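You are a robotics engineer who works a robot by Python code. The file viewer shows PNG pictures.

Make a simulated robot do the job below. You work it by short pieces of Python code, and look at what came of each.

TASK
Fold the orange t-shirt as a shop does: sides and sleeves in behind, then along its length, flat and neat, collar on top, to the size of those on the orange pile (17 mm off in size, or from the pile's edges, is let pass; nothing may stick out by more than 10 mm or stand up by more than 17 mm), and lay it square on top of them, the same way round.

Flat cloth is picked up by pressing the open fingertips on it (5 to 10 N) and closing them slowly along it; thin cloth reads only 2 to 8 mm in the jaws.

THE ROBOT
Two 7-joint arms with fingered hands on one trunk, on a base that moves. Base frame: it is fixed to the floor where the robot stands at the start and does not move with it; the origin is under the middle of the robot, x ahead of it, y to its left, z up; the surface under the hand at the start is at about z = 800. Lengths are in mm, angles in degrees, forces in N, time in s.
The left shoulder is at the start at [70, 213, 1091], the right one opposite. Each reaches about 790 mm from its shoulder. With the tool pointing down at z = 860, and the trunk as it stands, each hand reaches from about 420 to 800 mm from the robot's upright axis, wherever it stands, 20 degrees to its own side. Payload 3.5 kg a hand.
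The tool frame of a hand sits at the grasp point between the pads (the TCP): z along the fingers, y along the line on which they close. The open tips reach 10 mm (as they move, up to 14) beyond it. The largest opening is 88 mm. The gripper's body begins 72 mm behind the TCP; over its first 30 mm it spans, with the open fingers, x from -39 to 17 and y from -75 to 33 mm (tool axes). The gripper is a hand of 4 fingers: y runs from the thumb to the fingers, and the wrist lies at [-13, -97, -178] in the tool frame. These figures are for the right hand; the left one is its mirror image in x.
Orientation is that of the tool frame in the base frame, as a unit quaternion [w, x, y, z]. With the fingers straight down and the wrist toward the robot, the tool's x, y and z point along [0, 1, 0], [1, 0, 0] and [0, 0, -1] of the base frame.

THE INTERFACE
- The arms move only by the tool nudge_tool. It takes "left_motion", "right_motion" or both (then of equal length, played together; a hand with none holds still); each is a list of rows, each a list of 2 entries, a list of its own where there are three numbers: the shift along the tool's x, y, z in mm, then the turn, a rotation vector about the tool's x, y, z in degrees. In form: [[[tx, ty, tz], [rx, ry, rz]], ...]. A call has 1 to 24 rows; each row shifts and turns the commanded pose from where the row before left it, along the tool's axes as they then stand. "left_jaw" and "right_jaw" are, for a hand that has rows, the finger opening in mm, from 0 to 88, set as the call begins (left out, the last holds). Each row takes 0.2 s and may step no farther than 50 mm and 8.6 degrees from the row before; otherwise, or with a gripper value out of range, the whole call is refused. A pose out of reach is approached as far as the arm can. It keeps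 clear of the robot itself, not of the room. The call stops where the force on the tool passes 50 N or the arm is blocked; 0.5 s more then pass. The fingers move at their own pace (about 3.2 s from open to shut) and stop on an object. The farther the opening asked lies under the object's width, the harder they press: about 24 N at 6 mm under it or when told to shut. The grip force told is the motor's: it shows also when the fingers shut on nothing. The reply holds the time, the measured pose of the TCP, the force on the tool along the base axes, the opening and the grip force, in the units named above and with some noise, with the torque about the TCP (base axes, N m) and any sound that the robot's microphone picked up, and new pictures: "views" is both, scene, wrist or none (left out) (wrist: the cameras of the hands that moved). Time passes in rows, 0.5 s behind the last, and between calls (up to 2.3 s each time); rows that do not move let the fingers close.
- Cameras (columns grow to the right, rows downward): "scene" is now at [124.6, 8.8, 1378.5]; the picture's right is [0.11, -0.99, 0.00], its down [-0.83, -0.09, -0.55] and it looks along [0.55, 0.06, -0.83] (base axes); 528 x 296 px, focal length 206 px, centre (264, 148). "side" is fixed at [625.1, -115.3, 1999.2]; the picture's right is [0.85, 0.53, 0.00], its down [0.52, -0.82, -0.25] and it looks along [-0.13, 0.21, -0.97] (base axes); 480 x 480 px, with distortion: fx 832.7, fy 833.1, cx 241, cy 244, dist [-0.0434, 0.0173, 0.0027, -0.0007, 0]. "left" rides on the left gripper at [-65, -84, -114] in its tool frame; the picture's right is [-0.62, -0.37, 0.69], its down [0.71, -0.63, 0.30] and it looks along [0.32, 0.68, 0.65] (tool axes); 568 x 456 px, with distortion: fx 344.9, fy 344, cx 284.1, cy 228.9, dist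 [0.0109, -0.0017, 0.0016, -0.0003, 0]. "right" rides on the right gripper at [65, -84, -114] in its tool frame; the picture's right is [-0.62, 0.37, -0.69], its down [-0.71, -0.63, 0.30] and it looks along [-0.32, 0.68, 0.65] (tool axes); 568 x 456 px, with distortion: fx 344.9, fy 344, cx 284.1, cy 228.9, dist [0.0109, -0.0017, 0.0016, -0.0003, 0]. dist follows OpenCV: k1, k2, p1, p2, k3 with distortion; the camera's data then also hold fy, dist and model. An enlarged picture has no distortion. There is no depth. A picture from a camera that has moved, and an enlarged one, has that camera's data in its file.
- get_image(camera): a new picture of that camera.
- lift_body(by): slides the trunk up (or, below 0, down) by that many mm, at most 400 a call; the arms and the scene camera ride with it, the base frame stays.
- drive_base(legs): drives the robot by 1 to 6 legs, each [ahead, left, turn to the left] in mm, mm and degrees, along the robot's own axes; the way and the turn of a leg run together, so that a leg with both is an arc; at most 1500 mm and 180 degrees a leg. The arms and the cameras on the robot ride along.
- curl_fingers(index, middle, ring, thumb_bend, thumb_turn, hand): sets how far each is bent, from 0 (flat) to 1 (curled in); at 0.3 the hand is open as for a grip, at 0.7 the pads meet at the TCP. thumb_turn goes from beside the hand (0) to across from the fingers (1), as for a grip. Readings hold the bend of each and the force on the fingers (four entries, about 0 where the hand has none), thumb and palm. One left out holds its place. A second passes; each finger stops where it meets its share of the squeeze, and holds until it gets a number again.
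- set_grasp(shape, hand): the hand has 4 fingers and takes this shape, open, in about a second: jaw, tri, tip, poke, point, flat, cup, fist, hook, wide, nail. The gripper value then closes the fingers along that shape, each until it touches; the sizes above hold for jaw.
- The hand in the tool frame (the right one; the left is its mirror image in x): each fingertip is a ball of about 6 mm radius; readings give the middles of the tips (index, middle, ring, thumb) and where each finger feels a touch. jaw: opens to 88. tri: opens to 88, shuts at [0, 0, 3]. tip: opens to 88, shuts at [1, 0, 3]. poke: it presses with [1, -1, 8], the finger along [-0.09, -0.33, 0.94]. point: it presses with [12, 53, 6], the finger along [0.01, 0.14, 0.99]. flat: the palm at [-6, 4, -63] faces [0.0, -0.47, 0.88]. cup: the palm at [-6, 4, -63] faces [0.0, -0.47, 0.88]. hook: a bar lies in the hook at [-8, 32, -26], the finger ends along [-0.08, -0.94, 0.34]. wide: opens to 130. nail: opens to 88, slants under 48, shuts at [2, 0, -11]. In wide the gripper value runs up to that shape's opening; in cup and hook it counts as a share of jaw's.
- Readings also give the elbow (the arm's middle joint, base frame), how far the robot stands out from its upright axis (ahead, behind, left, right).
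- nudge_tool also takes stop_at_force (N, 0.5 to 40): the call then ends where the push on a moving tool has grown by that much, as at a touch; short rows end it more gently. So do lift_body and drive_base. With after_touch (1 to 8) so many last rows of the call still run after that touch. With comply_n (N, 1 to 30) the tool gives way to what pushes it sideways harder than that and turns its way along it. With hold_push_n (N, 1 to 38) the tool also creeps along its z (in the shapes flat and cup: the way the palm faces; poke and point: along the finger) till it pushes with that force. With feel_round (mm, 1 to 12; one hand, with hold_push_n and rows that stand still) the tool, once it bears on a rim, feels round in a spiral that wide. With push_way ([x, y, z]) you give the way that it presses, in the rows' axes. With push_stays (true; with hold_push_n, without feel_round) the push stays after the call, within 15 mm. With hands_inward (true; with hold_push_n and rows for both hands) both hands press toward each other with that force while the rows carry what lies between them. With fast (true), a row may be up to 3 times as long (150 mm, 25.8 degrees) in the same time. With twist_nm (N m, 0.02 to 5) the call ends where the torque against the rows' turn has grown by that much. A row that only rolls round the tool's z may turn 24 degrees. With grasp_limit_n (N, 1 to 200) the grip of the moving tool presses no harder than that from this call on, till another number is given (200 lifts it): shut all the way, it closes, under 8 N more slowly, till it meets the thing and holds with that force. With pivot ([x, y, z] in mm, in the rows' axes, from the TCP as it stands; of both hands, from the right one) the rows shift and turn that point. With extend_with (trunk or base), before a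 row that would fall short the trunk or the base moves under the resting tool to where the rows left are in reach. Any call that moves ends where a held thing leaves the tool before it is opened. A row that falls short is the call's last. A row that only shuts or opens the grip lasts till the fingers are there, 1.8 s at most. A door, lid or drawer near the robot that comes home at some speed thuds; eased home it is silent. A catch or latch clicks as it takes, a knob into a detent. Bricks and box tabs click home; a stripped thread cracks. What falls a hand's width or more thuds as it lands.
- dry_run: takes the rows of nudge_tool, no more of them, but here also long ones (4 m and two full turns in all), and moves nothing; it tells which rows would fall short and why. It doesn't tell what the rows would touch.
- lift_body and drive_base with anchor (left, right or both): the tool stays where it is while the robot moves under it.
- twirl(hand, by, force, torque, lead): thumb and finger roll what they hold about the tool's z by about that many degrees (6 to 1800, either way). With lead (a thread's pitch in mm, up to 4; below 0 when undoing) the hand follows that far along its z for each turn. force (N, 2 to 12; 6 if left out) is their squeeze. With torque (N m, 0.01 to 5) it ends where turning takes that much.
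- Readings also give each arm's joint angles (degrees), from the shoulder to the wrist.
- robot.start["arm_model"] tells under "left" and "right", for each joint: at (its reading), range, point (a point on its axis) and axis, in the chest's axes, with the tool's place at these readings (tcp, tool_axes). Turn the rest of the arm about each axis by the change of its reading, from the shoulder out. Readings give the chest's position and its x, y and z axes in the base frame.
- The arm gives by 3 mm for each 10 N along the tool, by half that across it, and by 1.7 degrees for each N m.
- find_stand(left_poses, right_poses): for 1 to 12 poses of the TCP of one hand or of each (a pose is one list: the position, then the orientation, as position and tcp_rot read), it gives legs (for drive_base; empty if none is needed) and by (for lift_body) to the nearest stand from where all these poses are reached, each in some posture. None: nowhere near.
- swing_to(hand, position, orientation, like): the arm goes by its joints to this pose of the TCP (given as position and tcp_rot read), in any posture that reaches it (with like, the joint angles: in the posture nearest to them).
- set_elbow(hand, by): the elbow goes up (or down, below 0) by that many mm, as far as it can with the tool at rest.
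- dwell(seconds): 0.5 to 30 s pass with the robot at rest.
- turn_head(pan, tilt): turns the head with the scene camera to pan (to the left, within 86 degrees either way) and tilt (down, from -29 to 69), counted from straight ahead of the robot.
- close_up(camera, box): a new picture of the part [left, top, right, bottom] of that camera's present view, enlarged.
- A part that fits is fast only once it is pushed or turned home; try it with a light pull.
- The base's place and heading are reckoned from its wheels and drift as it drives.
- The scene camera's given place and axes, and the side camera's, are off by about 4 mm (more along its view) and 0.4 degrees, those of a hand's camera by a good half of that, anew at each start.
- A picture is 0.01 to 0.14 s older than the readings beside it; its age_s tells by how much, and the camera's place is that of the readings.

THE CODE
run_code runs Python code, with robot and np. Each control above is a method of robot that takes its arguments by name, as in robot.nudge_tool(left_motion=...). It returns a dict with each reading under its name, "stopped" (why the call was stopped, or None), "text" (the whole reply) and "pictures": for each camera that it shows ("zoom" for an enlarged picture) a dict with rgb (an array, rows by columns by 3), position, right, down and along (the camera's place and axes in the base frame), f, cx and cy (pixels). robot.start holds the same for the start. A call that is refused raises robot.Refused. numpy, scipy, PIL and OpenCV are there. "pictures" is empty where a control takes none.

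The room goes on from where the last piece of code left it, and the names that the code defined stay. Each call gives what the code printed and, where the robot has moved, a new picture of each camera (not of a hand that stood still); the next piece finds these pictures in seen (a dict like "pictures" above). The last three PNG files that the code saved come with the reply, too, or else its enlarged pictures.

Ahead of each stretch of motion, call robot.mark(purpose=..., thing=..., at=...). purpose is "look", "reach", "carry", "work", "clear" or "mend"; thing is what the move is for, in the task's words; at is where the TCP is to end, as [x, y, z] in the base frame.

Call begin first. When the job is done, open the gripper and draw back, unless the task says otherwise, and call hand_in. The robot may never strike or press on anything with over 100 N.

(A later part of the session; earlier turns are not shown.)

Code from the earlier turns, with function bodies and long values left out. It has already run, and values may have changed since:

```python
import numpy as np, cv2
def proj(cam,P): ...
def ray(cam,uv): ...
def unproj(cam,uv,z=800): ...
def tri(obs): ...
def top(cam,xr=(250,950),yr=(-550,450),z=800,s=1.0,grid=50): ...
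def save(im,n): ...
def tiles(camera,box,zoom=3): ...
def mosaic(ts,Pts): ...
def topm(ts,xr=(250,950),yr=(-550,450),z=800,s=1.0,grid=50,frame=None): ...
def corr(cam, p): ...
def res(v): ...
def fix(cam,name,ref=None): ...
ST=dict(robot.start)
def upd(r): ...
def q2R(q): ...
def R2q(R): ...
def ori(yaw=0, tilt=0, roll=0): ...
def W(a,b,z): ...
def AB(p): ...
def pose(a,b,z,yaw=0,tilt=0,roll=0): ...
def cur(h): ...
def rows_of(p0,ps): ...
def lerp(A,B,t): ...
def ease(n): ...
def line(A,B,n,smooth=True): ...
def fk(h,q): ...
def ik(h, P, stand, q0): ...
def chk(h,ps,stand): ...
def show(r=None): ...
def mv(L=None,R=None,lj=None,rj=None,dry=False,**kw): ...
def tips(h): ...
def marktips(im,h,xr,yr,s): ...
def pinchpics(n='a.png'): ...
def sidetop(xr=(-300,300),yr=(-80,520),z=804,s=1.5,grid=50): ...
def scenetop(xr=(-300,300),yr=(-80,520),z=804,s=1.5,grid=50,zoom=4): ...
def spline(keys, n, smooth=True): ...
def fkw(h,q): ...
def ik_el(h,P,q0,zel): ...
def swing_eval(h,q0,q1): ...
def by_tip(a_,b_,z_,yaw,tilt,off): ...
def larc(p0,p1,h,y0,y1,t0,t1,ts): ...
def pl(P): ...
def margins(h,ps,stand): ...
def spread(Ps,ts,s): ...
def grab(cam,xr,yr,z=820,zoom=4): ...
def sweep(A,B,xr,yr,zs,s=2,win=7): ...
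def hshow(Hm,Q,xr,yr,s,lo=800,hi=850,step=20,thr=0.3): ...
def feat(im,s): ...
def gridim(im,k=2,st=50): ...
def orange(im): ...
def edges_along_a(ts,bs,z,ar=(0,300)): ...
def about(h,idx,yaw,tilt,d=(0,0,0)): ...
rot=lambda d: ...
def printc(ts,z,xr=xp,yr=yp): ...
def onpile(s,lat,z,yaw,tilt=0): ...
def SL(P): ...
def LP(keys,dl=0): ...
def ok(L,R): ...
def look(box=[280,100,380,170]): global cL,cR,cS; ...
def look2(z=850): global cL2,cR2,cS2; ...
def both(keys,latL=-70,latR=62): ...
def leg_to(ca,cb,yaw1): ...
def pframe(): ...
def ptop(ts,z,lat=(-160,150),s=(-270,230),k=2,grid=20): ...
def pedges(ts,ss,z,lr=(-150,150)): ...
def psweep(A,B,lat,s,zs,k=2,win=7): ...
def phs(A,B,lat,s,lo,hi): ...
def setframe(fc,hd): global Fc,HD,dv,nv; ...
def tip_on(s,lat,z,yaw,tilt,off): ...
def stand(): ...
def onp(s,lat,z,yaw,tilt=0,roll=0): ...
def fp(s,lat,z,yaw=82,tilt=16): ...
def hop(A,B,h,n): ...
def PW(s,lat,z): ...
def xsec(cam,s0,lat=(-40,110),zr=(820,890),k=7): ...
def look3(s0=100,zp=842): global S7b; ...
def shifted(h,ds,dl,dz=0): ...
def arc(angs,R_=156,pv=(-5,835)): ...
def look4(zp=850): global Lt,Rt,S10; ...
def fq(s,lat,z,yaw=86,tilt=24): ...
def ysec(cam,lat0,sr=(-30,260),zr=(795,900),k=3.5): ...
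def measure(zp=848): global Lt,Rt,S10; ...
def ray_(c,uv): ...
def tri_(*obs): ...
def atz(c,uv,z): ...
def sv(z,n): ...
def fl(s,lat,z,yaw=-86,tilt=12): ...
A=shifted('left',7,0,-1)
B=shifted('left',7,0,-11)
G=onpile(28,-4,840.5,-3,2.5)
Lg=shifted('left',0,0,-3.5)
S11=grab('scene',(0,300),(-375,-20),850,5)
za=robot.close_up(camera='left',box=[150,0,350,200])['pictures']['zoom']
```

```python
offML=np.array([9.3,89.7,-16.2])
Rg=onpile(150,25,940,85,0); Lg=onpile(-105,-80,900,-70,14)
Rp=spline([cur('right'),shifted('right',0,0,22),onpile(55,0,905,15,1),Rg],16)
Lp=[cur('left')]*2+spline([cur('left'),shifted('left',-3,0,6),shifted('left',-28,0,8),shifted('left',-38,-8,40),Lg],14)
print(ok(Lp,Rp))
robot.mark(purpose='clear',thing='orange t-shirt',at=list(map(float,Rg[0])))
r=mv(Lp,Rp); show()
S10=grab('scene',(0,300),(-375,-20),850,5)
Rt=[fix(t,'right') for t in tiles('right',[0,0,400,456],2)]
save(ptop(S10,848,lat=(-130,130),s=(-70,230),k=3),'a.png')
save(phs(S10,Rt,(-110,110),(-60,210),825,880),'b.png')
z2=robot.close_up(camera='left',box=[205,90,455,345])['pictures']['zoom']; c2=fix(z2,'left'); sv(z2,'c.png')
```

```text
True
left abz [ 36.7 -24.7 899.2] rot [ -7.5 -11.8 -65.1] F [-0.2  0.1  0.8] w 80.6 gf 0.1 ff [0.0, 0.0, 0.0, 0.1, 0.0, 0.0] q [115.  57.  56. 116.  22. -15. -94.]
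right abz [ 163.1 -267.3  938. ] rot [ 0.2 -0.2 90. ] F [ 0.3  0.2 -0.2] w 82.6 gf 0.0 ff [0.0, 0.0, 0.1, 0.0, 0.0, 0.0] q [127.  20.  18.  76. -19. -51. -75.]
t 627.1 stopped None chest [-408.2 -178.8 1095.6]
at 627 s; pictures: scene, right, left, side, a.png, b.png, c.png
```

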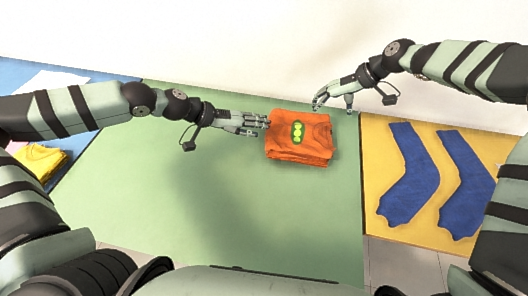

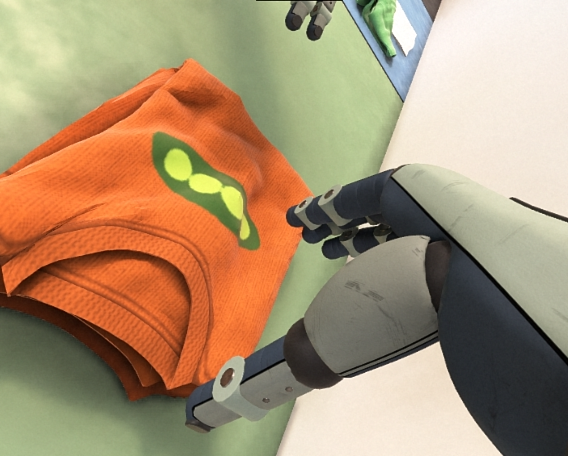

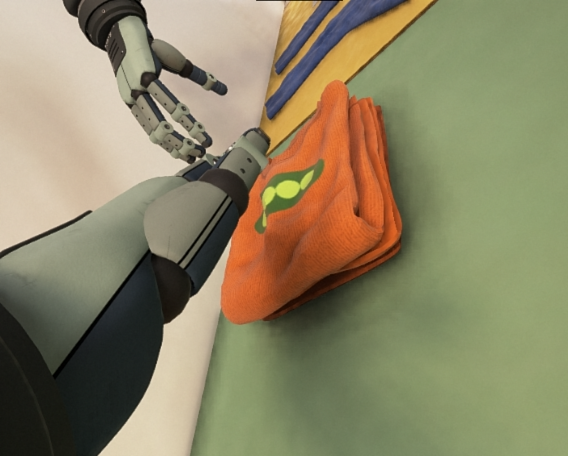

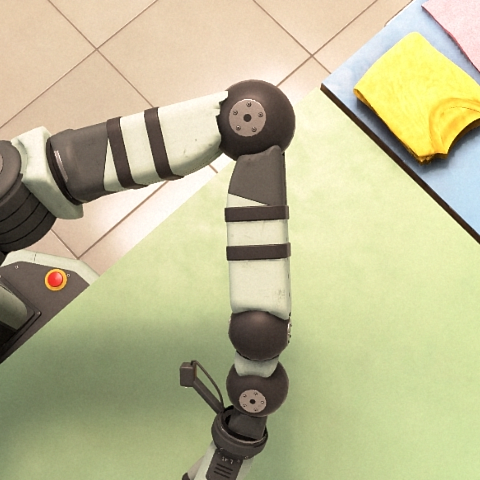

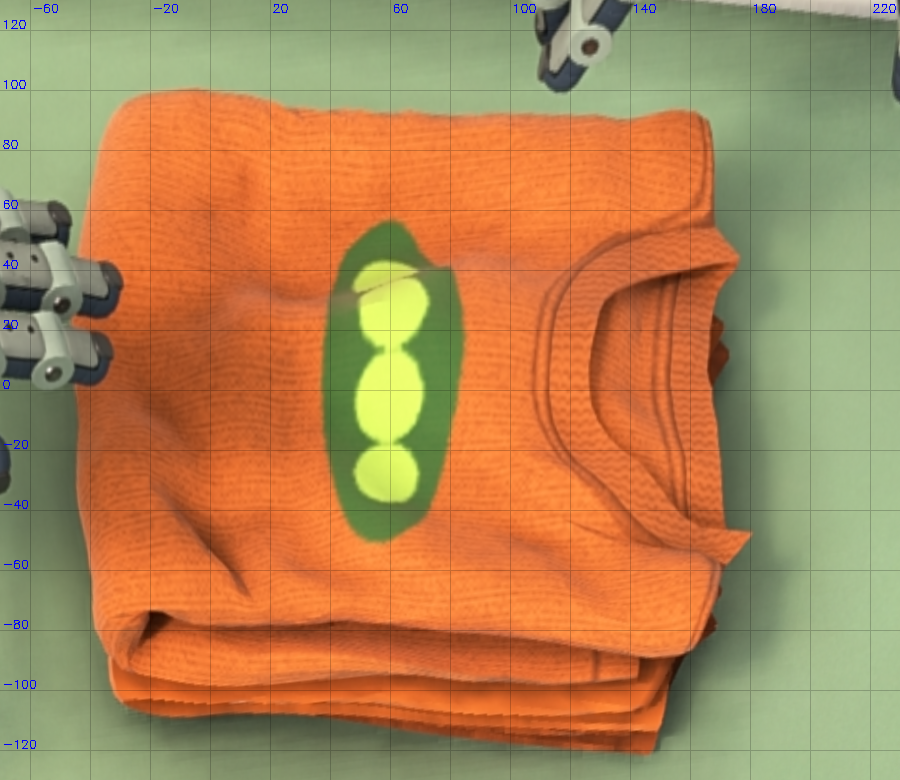

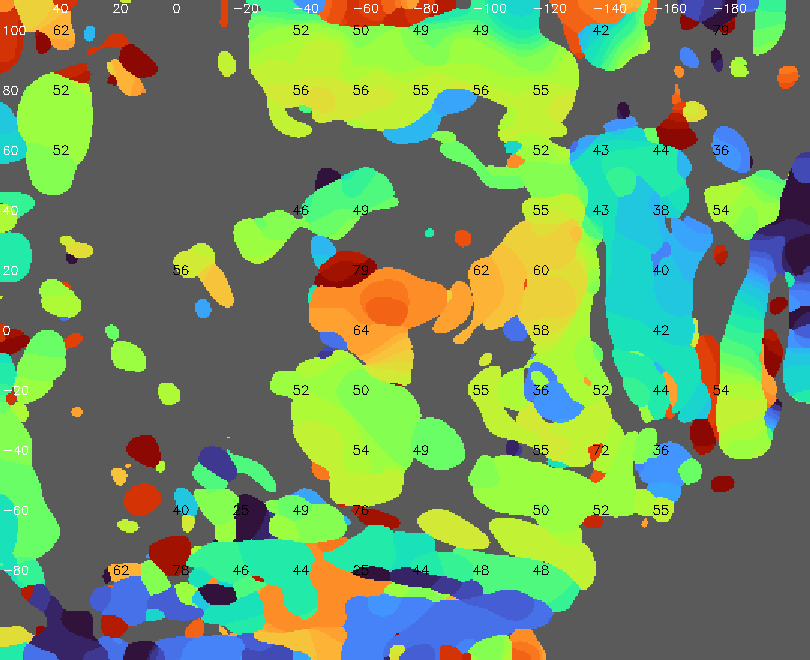

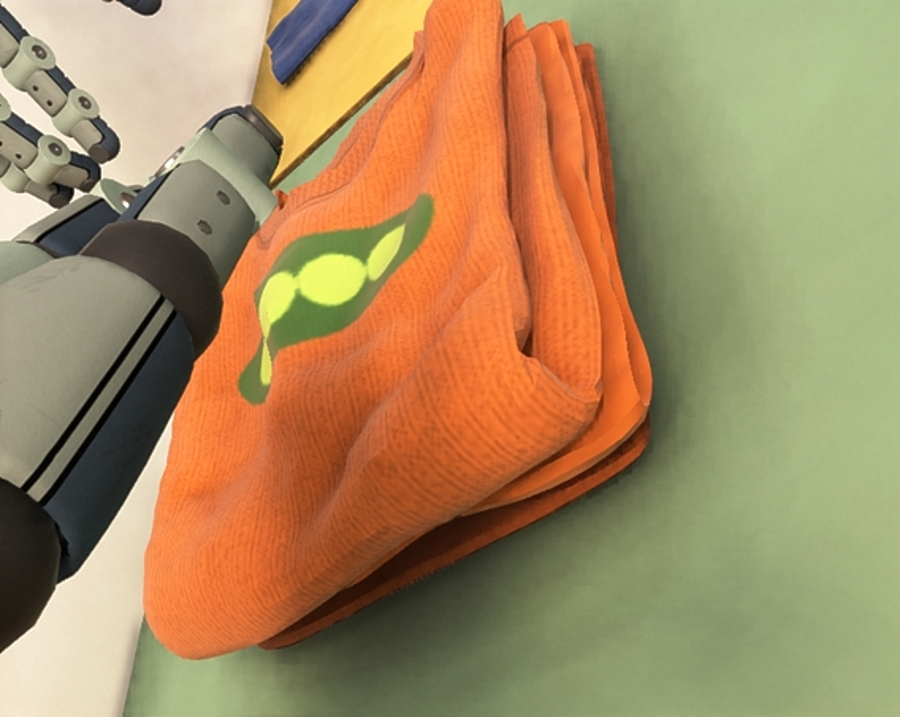

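```python
Lt=[fix(t,'left') for t in tiles('left',[215,80,415,335],3)]
save(phs(S10,Lt,(-110,110),(-60,210),825,880),'a.png')
save(xsec(c2,-36,lat=(-110,110),zr=(790,890),k=4),'b.png')
save(ysec(c2,-82,sr=(-60,200),zr=(795,890),k=3.5),'c.png')
```

```text
at 627 s; pictures: a.png, b.png, c.png
```

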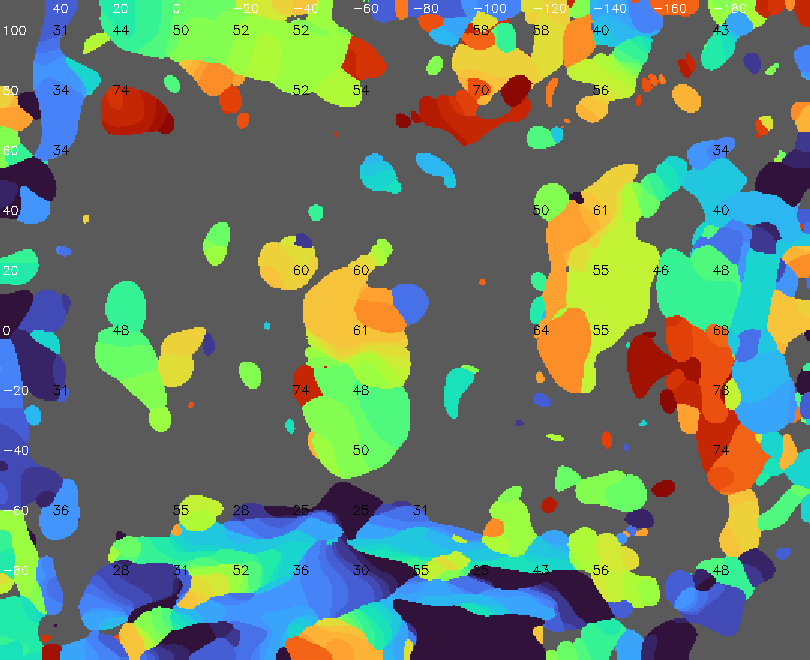

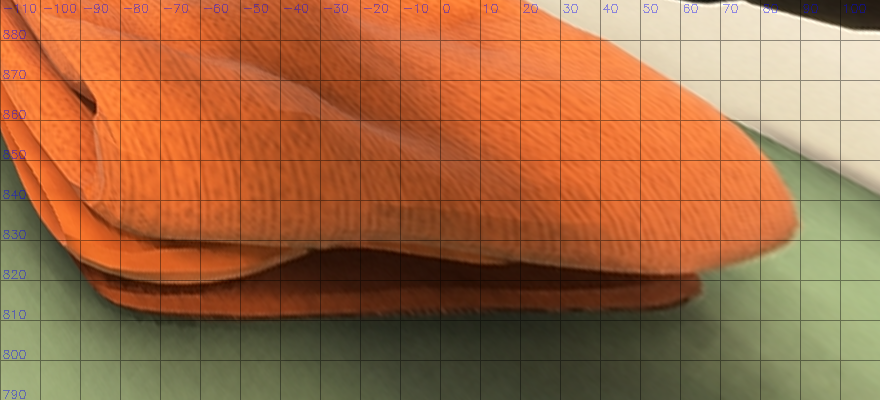

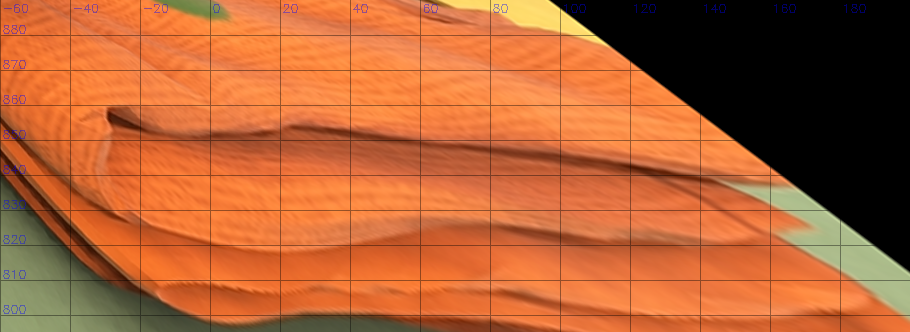

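```python
st=robot.start['pictures']['scene']
print(st['position'], st['rgb'].shape)
a=ptop([st],802,lat=(-220,220),s=(-100,360),k=2,grid=20)
now=[fix(t,'scene') for t in tiles('scene',[230,80,420,240],3)]
b=ptop(now,802,lat=(-220,220),s=(-100,360),k=2,grid=20)
save(a,'a.png'); save(b,'b.png'); save(ptop([st],826,lat=(-130,130),s=(-70,230),k=3),'c.png')
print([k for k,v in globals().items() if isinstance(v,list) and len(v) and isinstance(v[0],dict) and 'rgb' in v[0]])
```

```text
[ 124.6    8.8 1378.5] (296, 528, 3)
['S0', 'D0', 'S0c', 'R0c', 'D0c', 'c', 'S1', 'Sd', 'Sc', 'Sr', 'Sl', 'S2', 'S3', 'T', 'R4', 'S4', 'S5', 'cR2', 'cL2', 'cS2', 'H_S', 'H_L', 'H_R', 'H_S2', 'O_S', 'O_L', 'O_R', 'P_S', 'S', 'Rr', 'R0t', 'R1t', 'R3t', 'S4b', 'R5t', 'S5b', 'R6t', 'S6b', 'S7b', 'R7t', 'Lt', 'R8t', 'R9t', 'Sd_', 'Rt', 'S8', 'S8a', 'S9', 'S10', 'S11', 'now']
at 627 s; pictures: a.png, b.png, c.png
```

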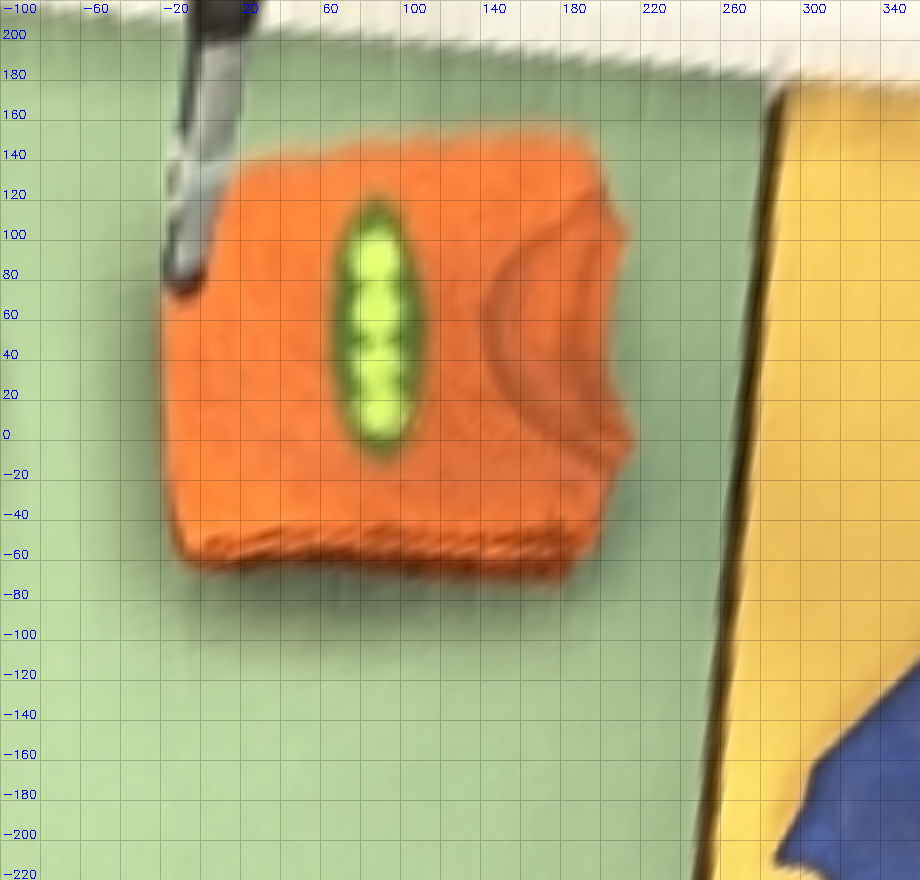

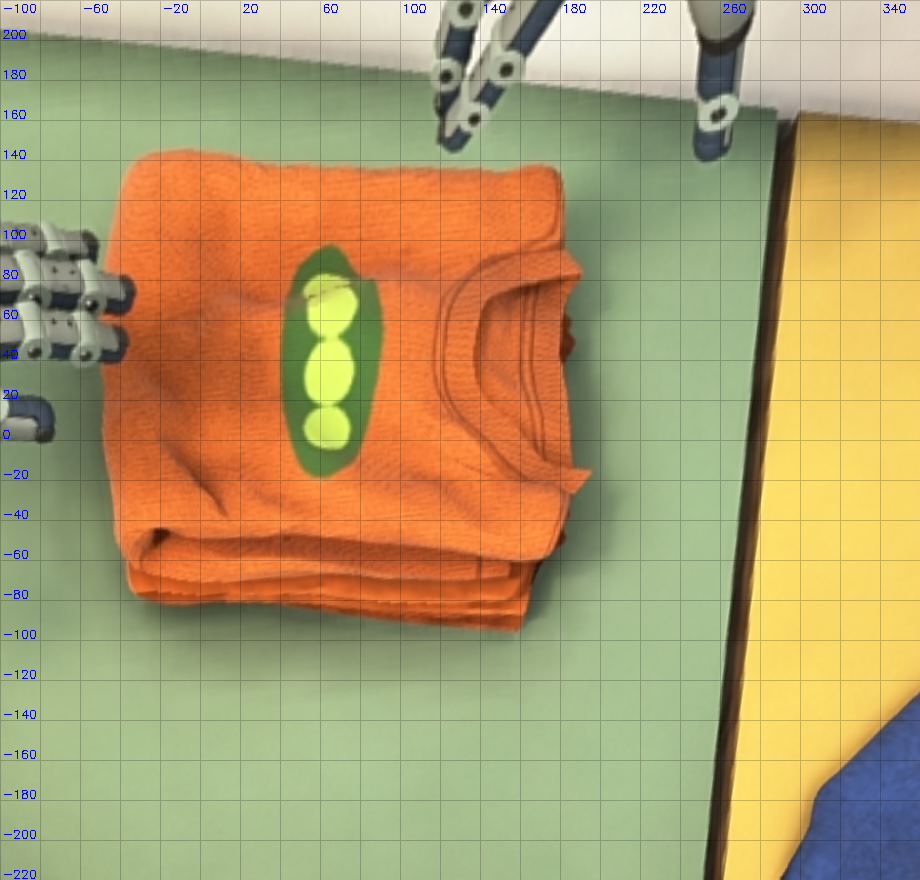

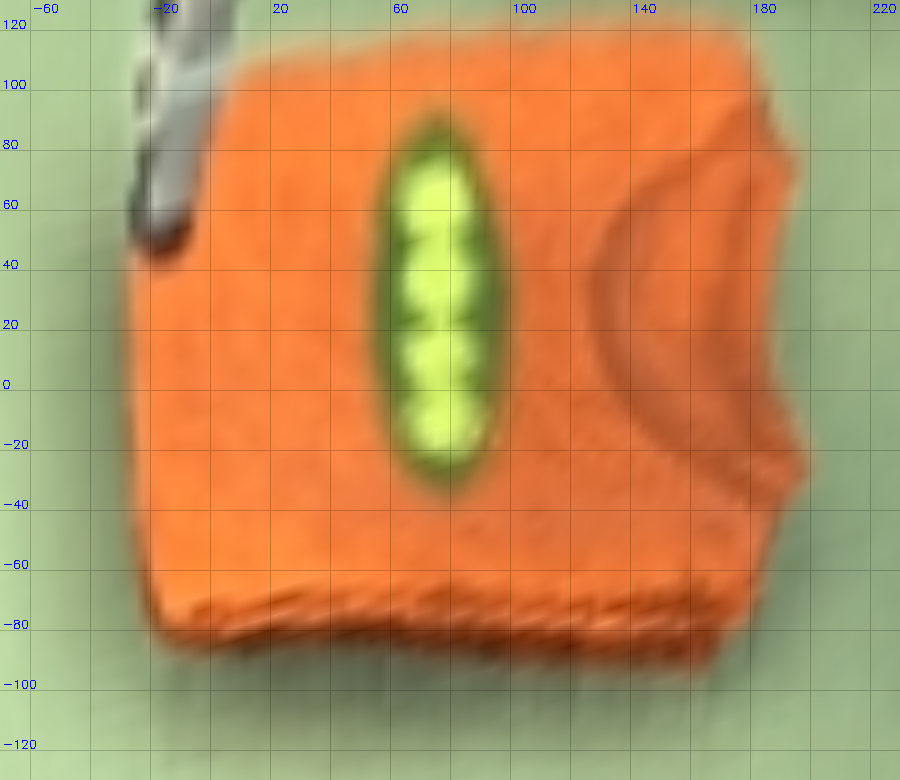

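```python
offM=np.array([-9.3,89.7,-16.2])
robot.mark(purpose='reach',thing='orange t-shirt (hump on top)',at=list(map(float,fq(30,14,878)[0])))
upd(robot.set_grasp(shape='flat',hand='right'))
upd(robot.set_grasp(shape='jaw',hand='left'))
print(np.round(ST['right_fingertips'],1)); print(np.round(ST['left_fingertips'],1))
Rp=spline([cur('right'),fq(42,16,925,86,16),fq(30,14,880,86,25)],8)
Lp=spline([cur('left'),onpile(-122,-25,860,-85,5),onpile(-116,0,814,-90,2)],8)
print(ok(Lp,Rp))
r=mv(Lp,Rp); show()
print(SL(tips('right')).round(1)); print(SL(tips('left')).round(1))
za=robot.close_up(camera='left',box=[170,40,370,240])['pictures']['zoom']; sv(za,'b.png')
zb=robot.close_up(camera='scene',box=[225,85,385,180])['pictures']['zoom']; sv(zb,'a.png')
```

```text
[[ 10.   78.3 -16.8]
 [ -9.2  89.4 -16.9]
 [-27.6  82.  -19.7]
 [ 34.3  46.6 -39.8]]
[[ -4.6  47.8   2.3]
 [  9.7  51.5   2.9]
 [ 23.5  54.6  -1.2]
 [ -8.4 -41.9   4. ]]
True
left abz [115.3  -4.7 813.8] rot [ -1.5  -1.7 -84.8] F [-0.1  0.1  1.1] w 87.3 gf 0.1 ff [0.0, 0.0, 0.1, 0.0, 0.0, 0.1] q [ 104.   31.   48.   78.   21.  -41. -113.]
right abz [ 133.8 -224.8  827.6] rot [ 19.6 -19.6  89.3] F [ 0.1  0.9 -0.1] w 0.0 gf 0.0 ff [0.0, 0.0, 0.0, 0.0, 0.0, 0.0] q [102.  30.  27.  76. -36. -39. -83.]
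t 631.1 stopped None chest [-407.9 -179.3 1095.7]
[[ 39.7  -5.9 875.8]
 [ 31.1  13.9 880.6]
 [ 40.3  31.7 880.1]
 [ 76.3 -33.  883.2]]
[[ -68.8   -4.1  813.2]
 [ -66.1    9.3  812.9]
 [ -64.9   23.5  815.2]
 [-166.6    0.3  811.4]]
at 631 s; pictures: scene, right, left, side, b.png, a.png
```

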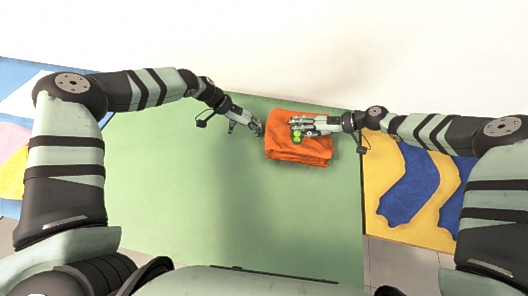

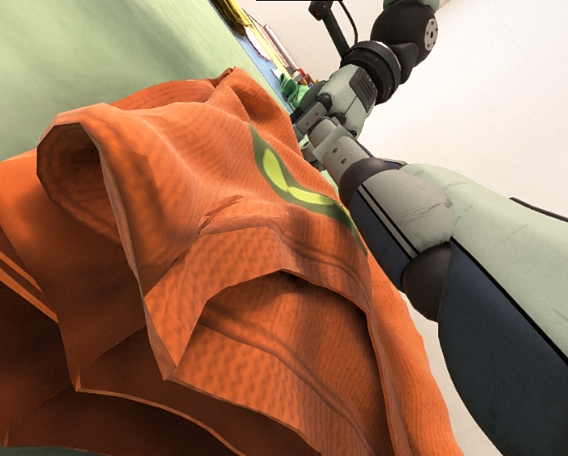

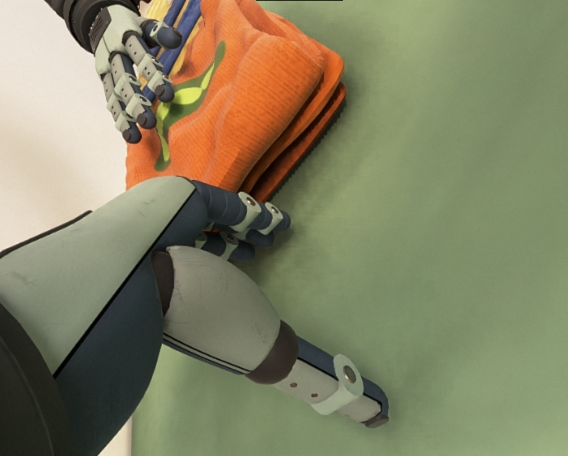

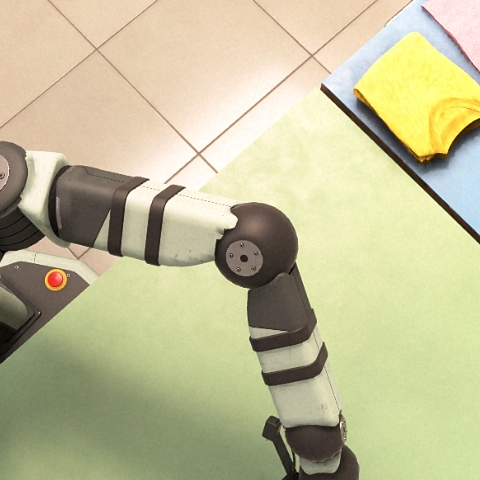

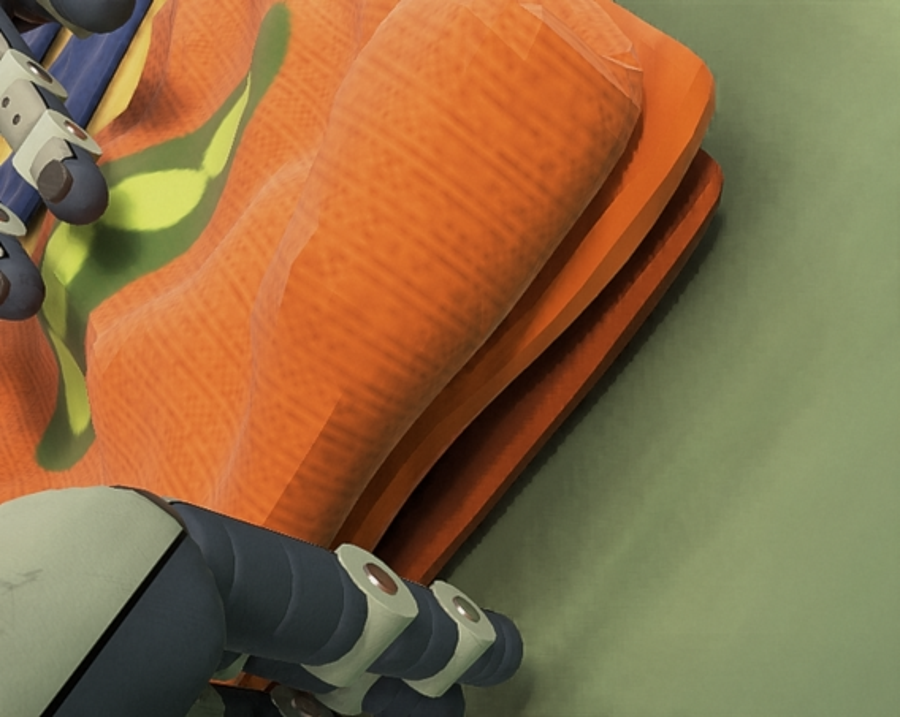

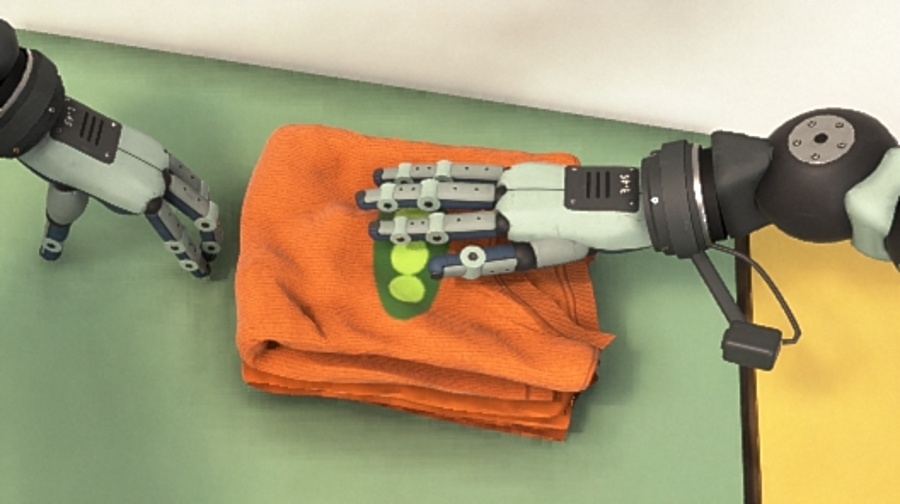

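```python
A=cur('right'); B=shifted('right',0,0,-44)
robot.mark(purpose='work',thing='orange t-shirt (pat the hump flat)',at=list(map(float,B[0])))
r=mv(None,line(A,B,11,False),stop_at_force=8); show()
print(SL(tips('right')).round(1))
zb=robot.close_up(camera='scene',box=[225,85,385,180])['pictures']['zoom']; sv(zb,'a.png')
```

```text
left abz [114.7  -5.5 814. ] rot [ -1.6  -1.6 -84.7] F [-0.2 -0.3  1.1] w 87.3 gf 0.1 ff [0.1, 0.1, 0.0, 0.1, 0.0, 0.0] q [ 104.   31.   48.   78.   21.  -41. -112.]
right abz [ 134.6 -224.5  786.9] rot [ 20.  -20.1  89.2] F [0.5 0.  6.2] w 80.6 gf 0.0 ff [0.0, 0.0, 0.0, 0.0, 0.1, 0.0] q [ 94.  28.  28.  70. -38. -40. -85.]
t 633.8 stopped None chest [-408.4 -179.5 1095.8]
[[ 39.4  -5.6 845. ]
 [ 31.1  14.4 842.5]
 [ 40.1  33.3 841.3]
 [ 76.  -32.1 844.5]]
at 634 s; pictures: scene, right, side, a.png
```

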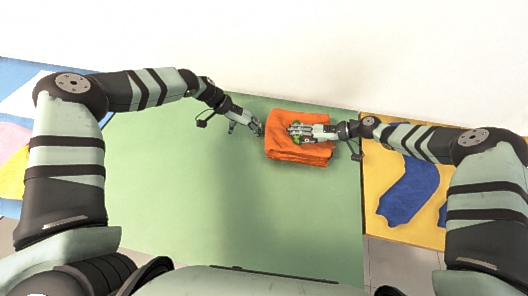

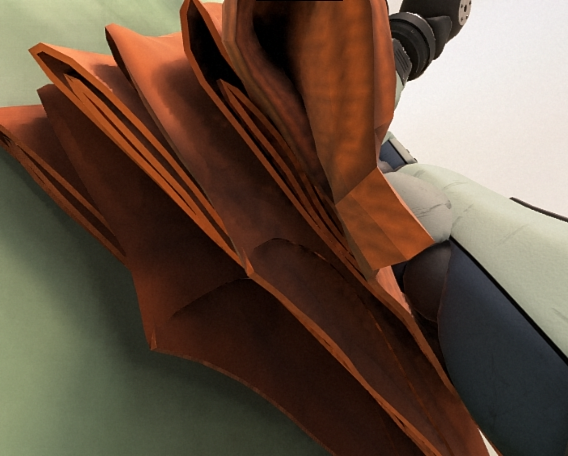

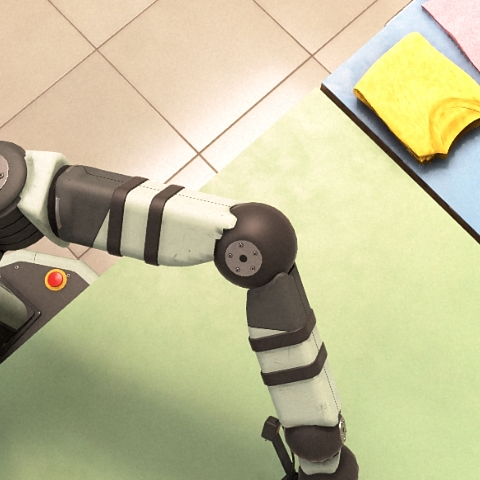

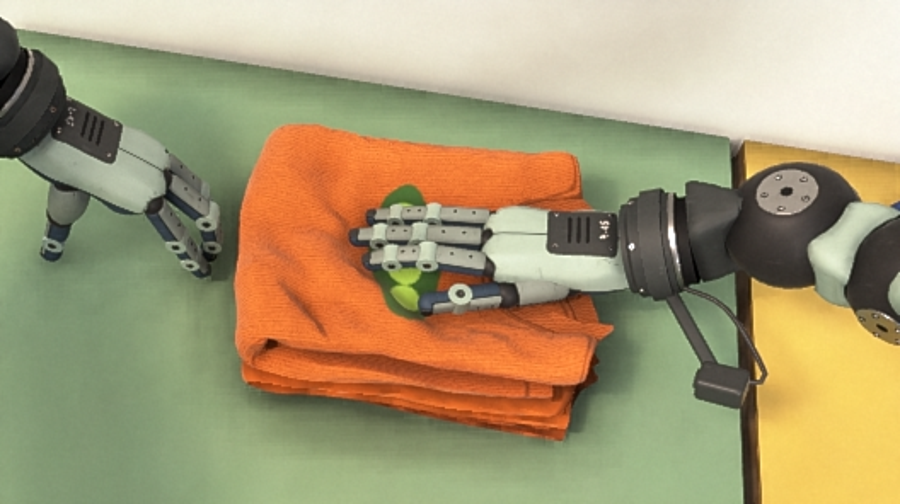

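```python
Rg=onpile(160,25,938,85,0)
Rp=spline([cur('right'),shifted('right',0,0,30),shifted('right',8,2,70),Rg],12)
Lg=onpile(-90,0,812,-90,2)
Lp=[cur('left')]*4+line(cur('left'),Lg,8)
print(ok(Lp,Rp))
robot.mark(purpose='work',thing='orange t-shirt (square its fold with the pile)',at=list(map(float,Lg[0])))
r=mv(Lp,Rp); show(); print(SL(tips('left')).round(1))
S10=grab('scene',(0,300),(-375,-20),850,5)
Rt=[fix(t,'right') for t in tiles('right',[0,0,400,456],2)]
save(ptop(S10,848,lat=(-130,130),s=(-70,230),k=3),'a.png')
save(phs(S10,Rt,(-110,110),(-60,210),825,880),'b.png')
za=robot.close_up(camera='left',box=[120,0,370,250])['pictures']['zoom']; sv(za,'c.png')
```

```text
True
left abz [117.5 -31.4 812.1] rot [ -1.6  -1.6 -84.7] F [-0.7  0.1  0.6] w 87.3 gf 0.0 ff [0.1, 0.1, 0.0, 0.1, 0.0, 0.0] q [ 104.   28.   50.   78.   20.  -39. -110.]
right abz [ 164.7 -277.   935.6] rot [-0.3  0.4 90.3] F [ 0.8  0.2 -0.4] w 80.6 gf 0.0 ff [0.1, 0.0, 0.0, 0.0, 0.0, 0.1] q [127.  20.  16.  76. -19. -52. -76.]
t 636.8 stopped None chest [-407.4 -179.3 1096.2]
[[ -42.    -4.1  811.5]
 [ -39.9   10.   811.3]
 [ -38.1   23.5  813.5]
 [-139.8    0.1  809.7]]
at 637 s; pictures: scene, right, left, side, a.png, b.png, c.png
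```

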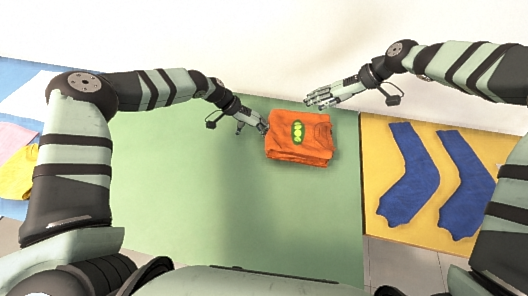

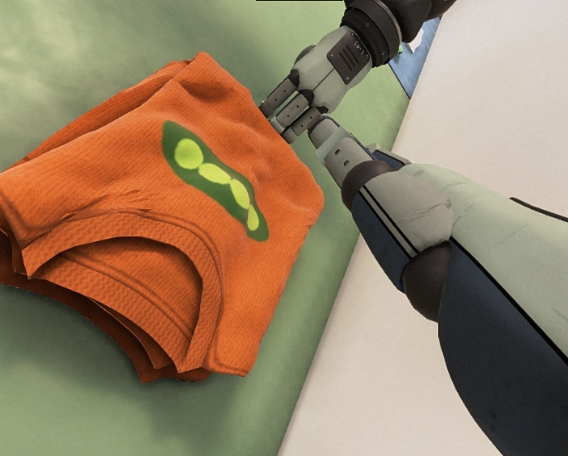

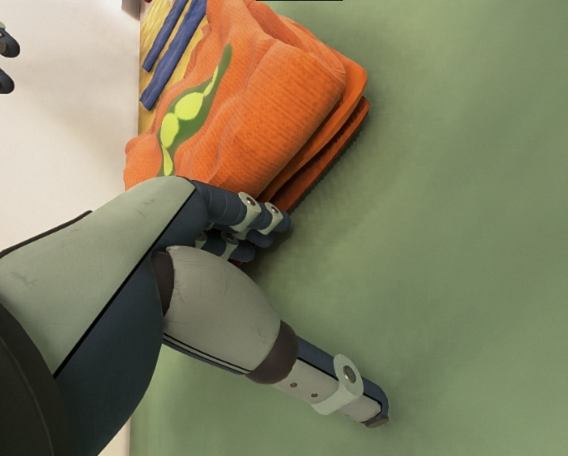

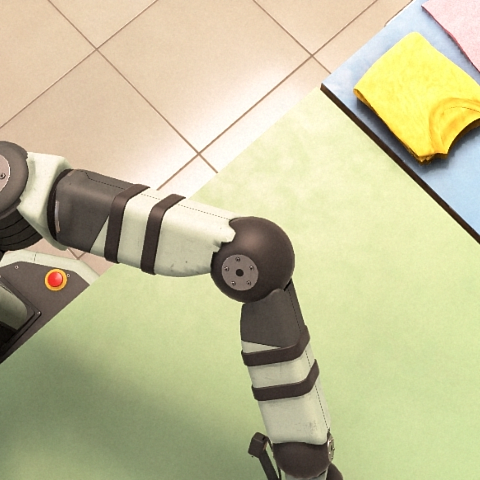

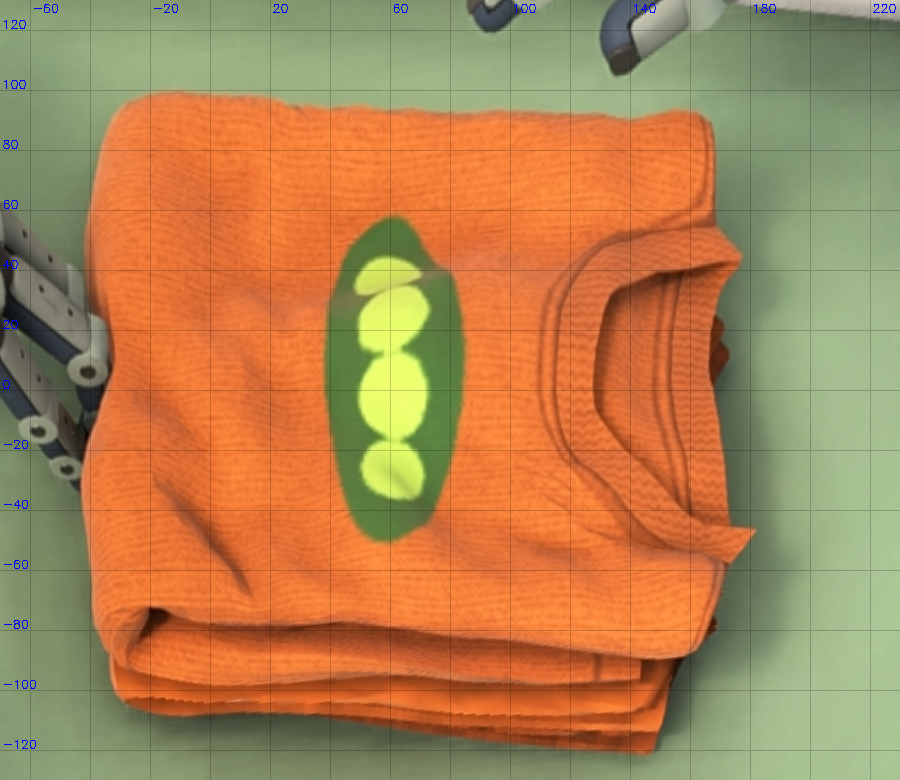

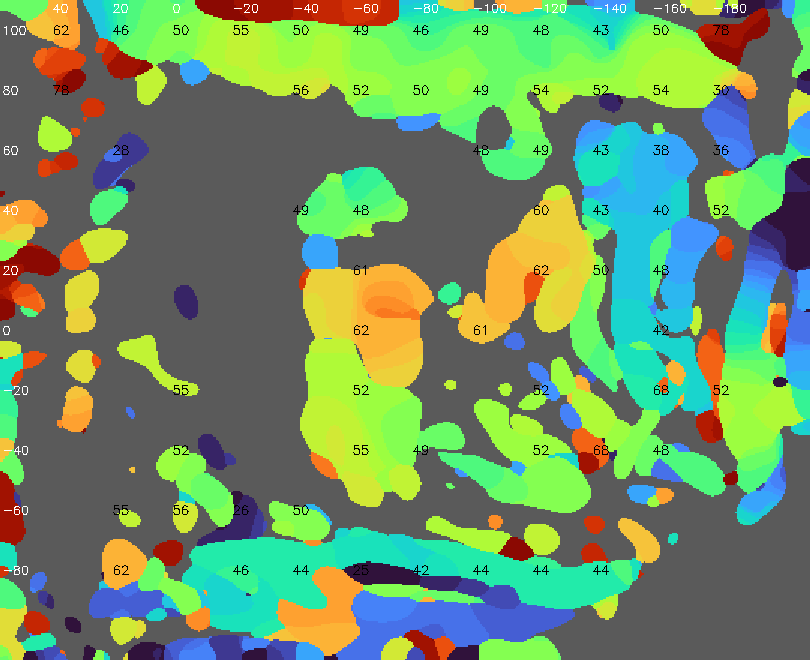

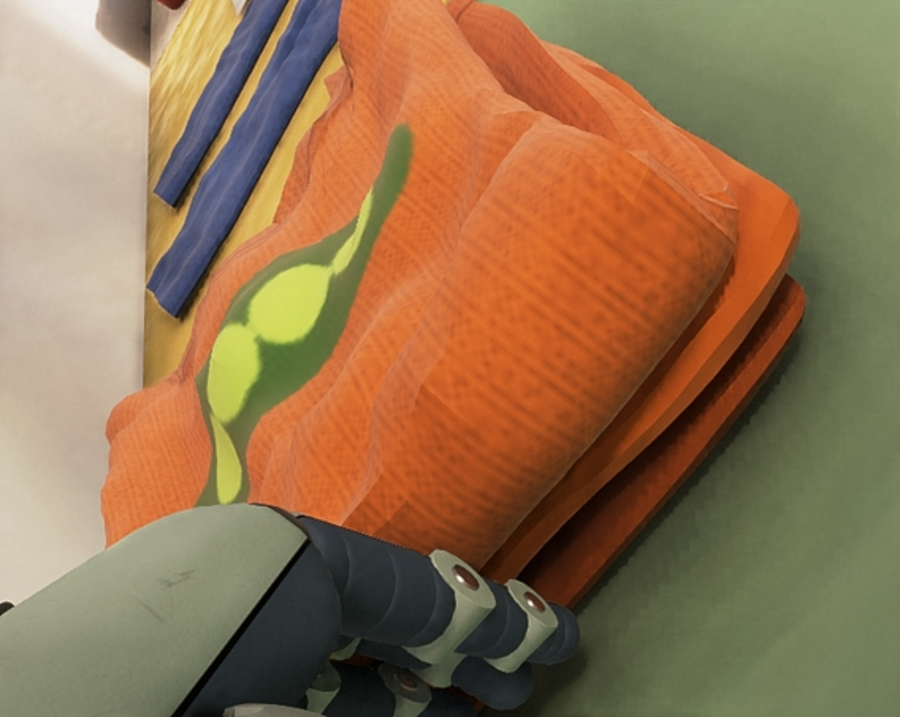

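```python
robot.mark(purpose='reach',thing='orange t-shirt (hump on top)',at=list(map(float,onpile(70,4,872,85,0)[0])))
upd(robot.set_grasp(shape='jaw',hand='right'))
Rp=spline([cur('right'),onpile(95,9,915,85,0),onpile(70,4,880,85,0)],13)
r=mv(None,Rp,rj=12); show(); print(SL(tips('right')).round(1))
A=cur('right'); B=onpile(70,4,832,85,0)
robot.mark(purpose='work',thing='orange t-shirt (press the hump flat)',at=list(map(float,B[0])))
r=mv(None,line(A,B,12,False),stop_at_force=6); show(); print(SL(tips('right')).round(1))
S11=grab('scene',(0,300),(-375,-20),850,5); save(ptop(S11,848,lat=(-130,130),s=(-70,230),k=3),'a.png')
```

```text
left abz [117.5 -30.9 812.2] rot [ -1.7  -1.7 -84.7] F [-0.5 -0.   0.9] w 87.3 gf 0.1 ff [0.0, 0.0, 0.1, 0.0, 0.0, 0.1] q [ 104.   28.   50.   78.   20.  -39. -110.]
right abz [ 135.7 -190.5  879.3] rot [-0.1 -0.1 89.7] F [ 0.3  0.3 -0.4] w 11.6 gf 0.0 ff [0.0, 0.0, 0.1, 0.1, 0.0, 0.0] q [123.  11.  20.  83. -18. -36. -73.]
t 640.7 stopped None chest [-407.4 -179.  1096.2]
[[ 57.9   0.5 876.3]
 [ 58.5  14.5 875.7]
 [ 59.3  28.2 879. ]
 [ 83.5   2.8 877.3]]
left abz [117.2 -31.1 812.1] rot [ -1.7  -1.7 -84.7] F [-0.6 -0.1  0.9] w 87.3 gf 0.1 ff [0.1, 0.0, 0.0, 0.1, 0.0, 0.1] q [ 104.   28.   50.   78.   20.  -39. -110.]
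right abz [ 135.1 -190.   840.8] rot [-0.1 -0.3 89.7] F [ 0.2 -0.   4.8] w 11.1 gf 0.1 ff [0.0, 0.0, 0.0, 0.0, 0.0, 0.1] q [118.  10.  19.  81. -18. -33. -75.]
t 643.8 stopped stopped in row 12 (right hand): the force on the tool changed by as much as was asked; the commanded pose now lies on the row's line, as far along as the tool got chest [-408.2 -179.  1096.4]
[[ 58.   -0.5 838.2]
 [ 58.6  15.3 838.2]
 [ 60.   27.6 840.7]
 [ 82.2   3.4 837.7]]
at 644 s; pictures: scene, right, side, a.png
```

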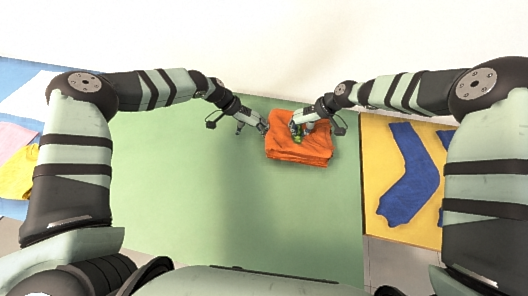

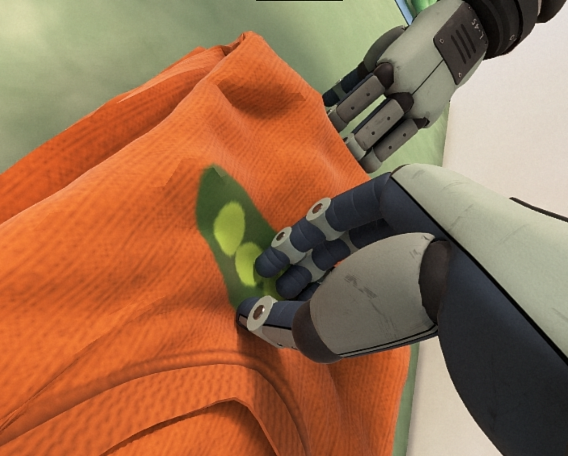

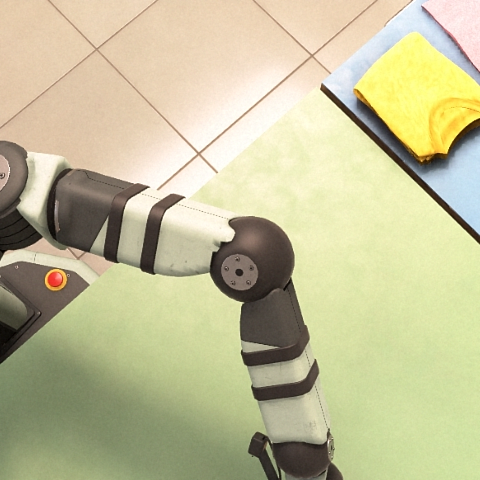

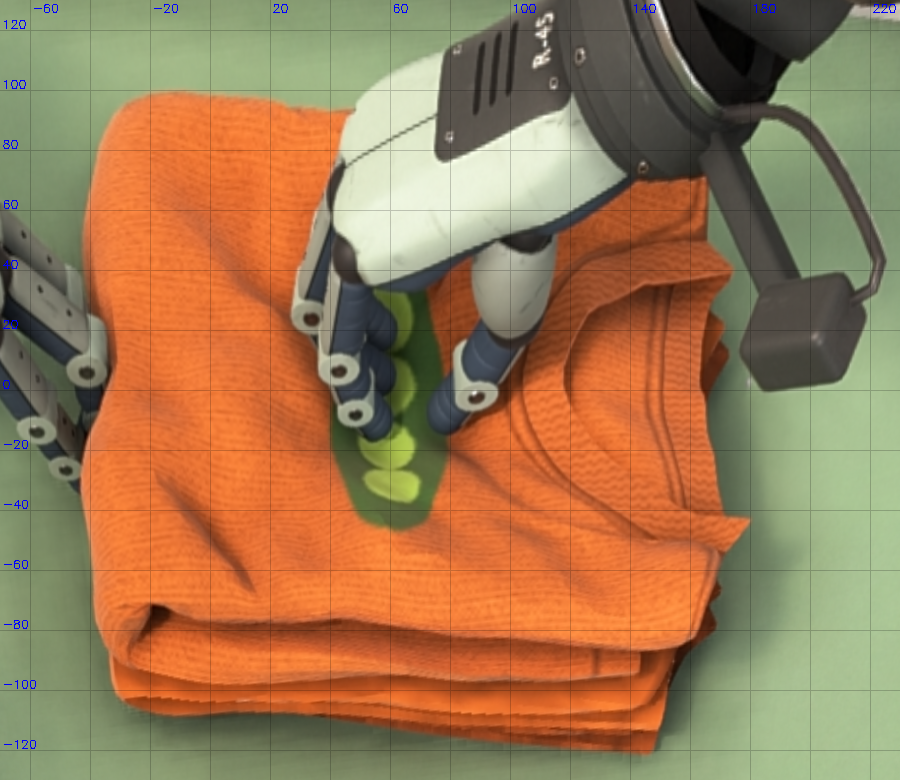

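```python
A=shifted('right',0,0,-1.5); zc=A[0][2]
G=onpile(94,11,zc,86.5,0)
robot.mark(purpose='mend',thing='orange pile (slide the stack back to its place)',at=list(map(float,G[0])))
r=mv(None,[A]+line(A,G,10)+[G]*2); show(); print(SL(tips('right')).round(1))
S11=grab('scene',(0,300),(-375,-20),850,5); save(ptop(S11,848,lat=(-130,130),s=(-70,230),k=3),'a.png')
za=robot.close_up(camera='left',box=[120,0,370,250])['pictures']['zoom']; sv(za,'c.png')
```

```text
left abz [117.4 -30.9 812.1] rot [ -1.7  -1.7 -84.7] F [-0.5 -0.   0.9] w 87.3 gf 0.1 ff [0.0, 0.0, 0.0, 0.1, 0.0, 0.0] q [ 104.   28.   50.   78.   20.  -39. -110.]
right abz [ 143.3 -212.6  840.1] rot [ 0.3  0.4 91.8] F [-0.5  1.7  4.2] w 9.7 gf 1.6 ff [0.0, 0.1, 0.1, 0.1, 0.0, 0.0] q [116.  12.  18.  78. -20. -38. -77.]
t 646.9 stopped None chest [-408.3 -178.7 1096.4]
[[ 83.6   5.5 837. ]
 [ 83.9  19.8 838.7]
 [ 87.6  33.  839.2]
 [ 97.1   9.  840.5]]
at 648 s; pictures: scene, right, side, a.png, c.png
```

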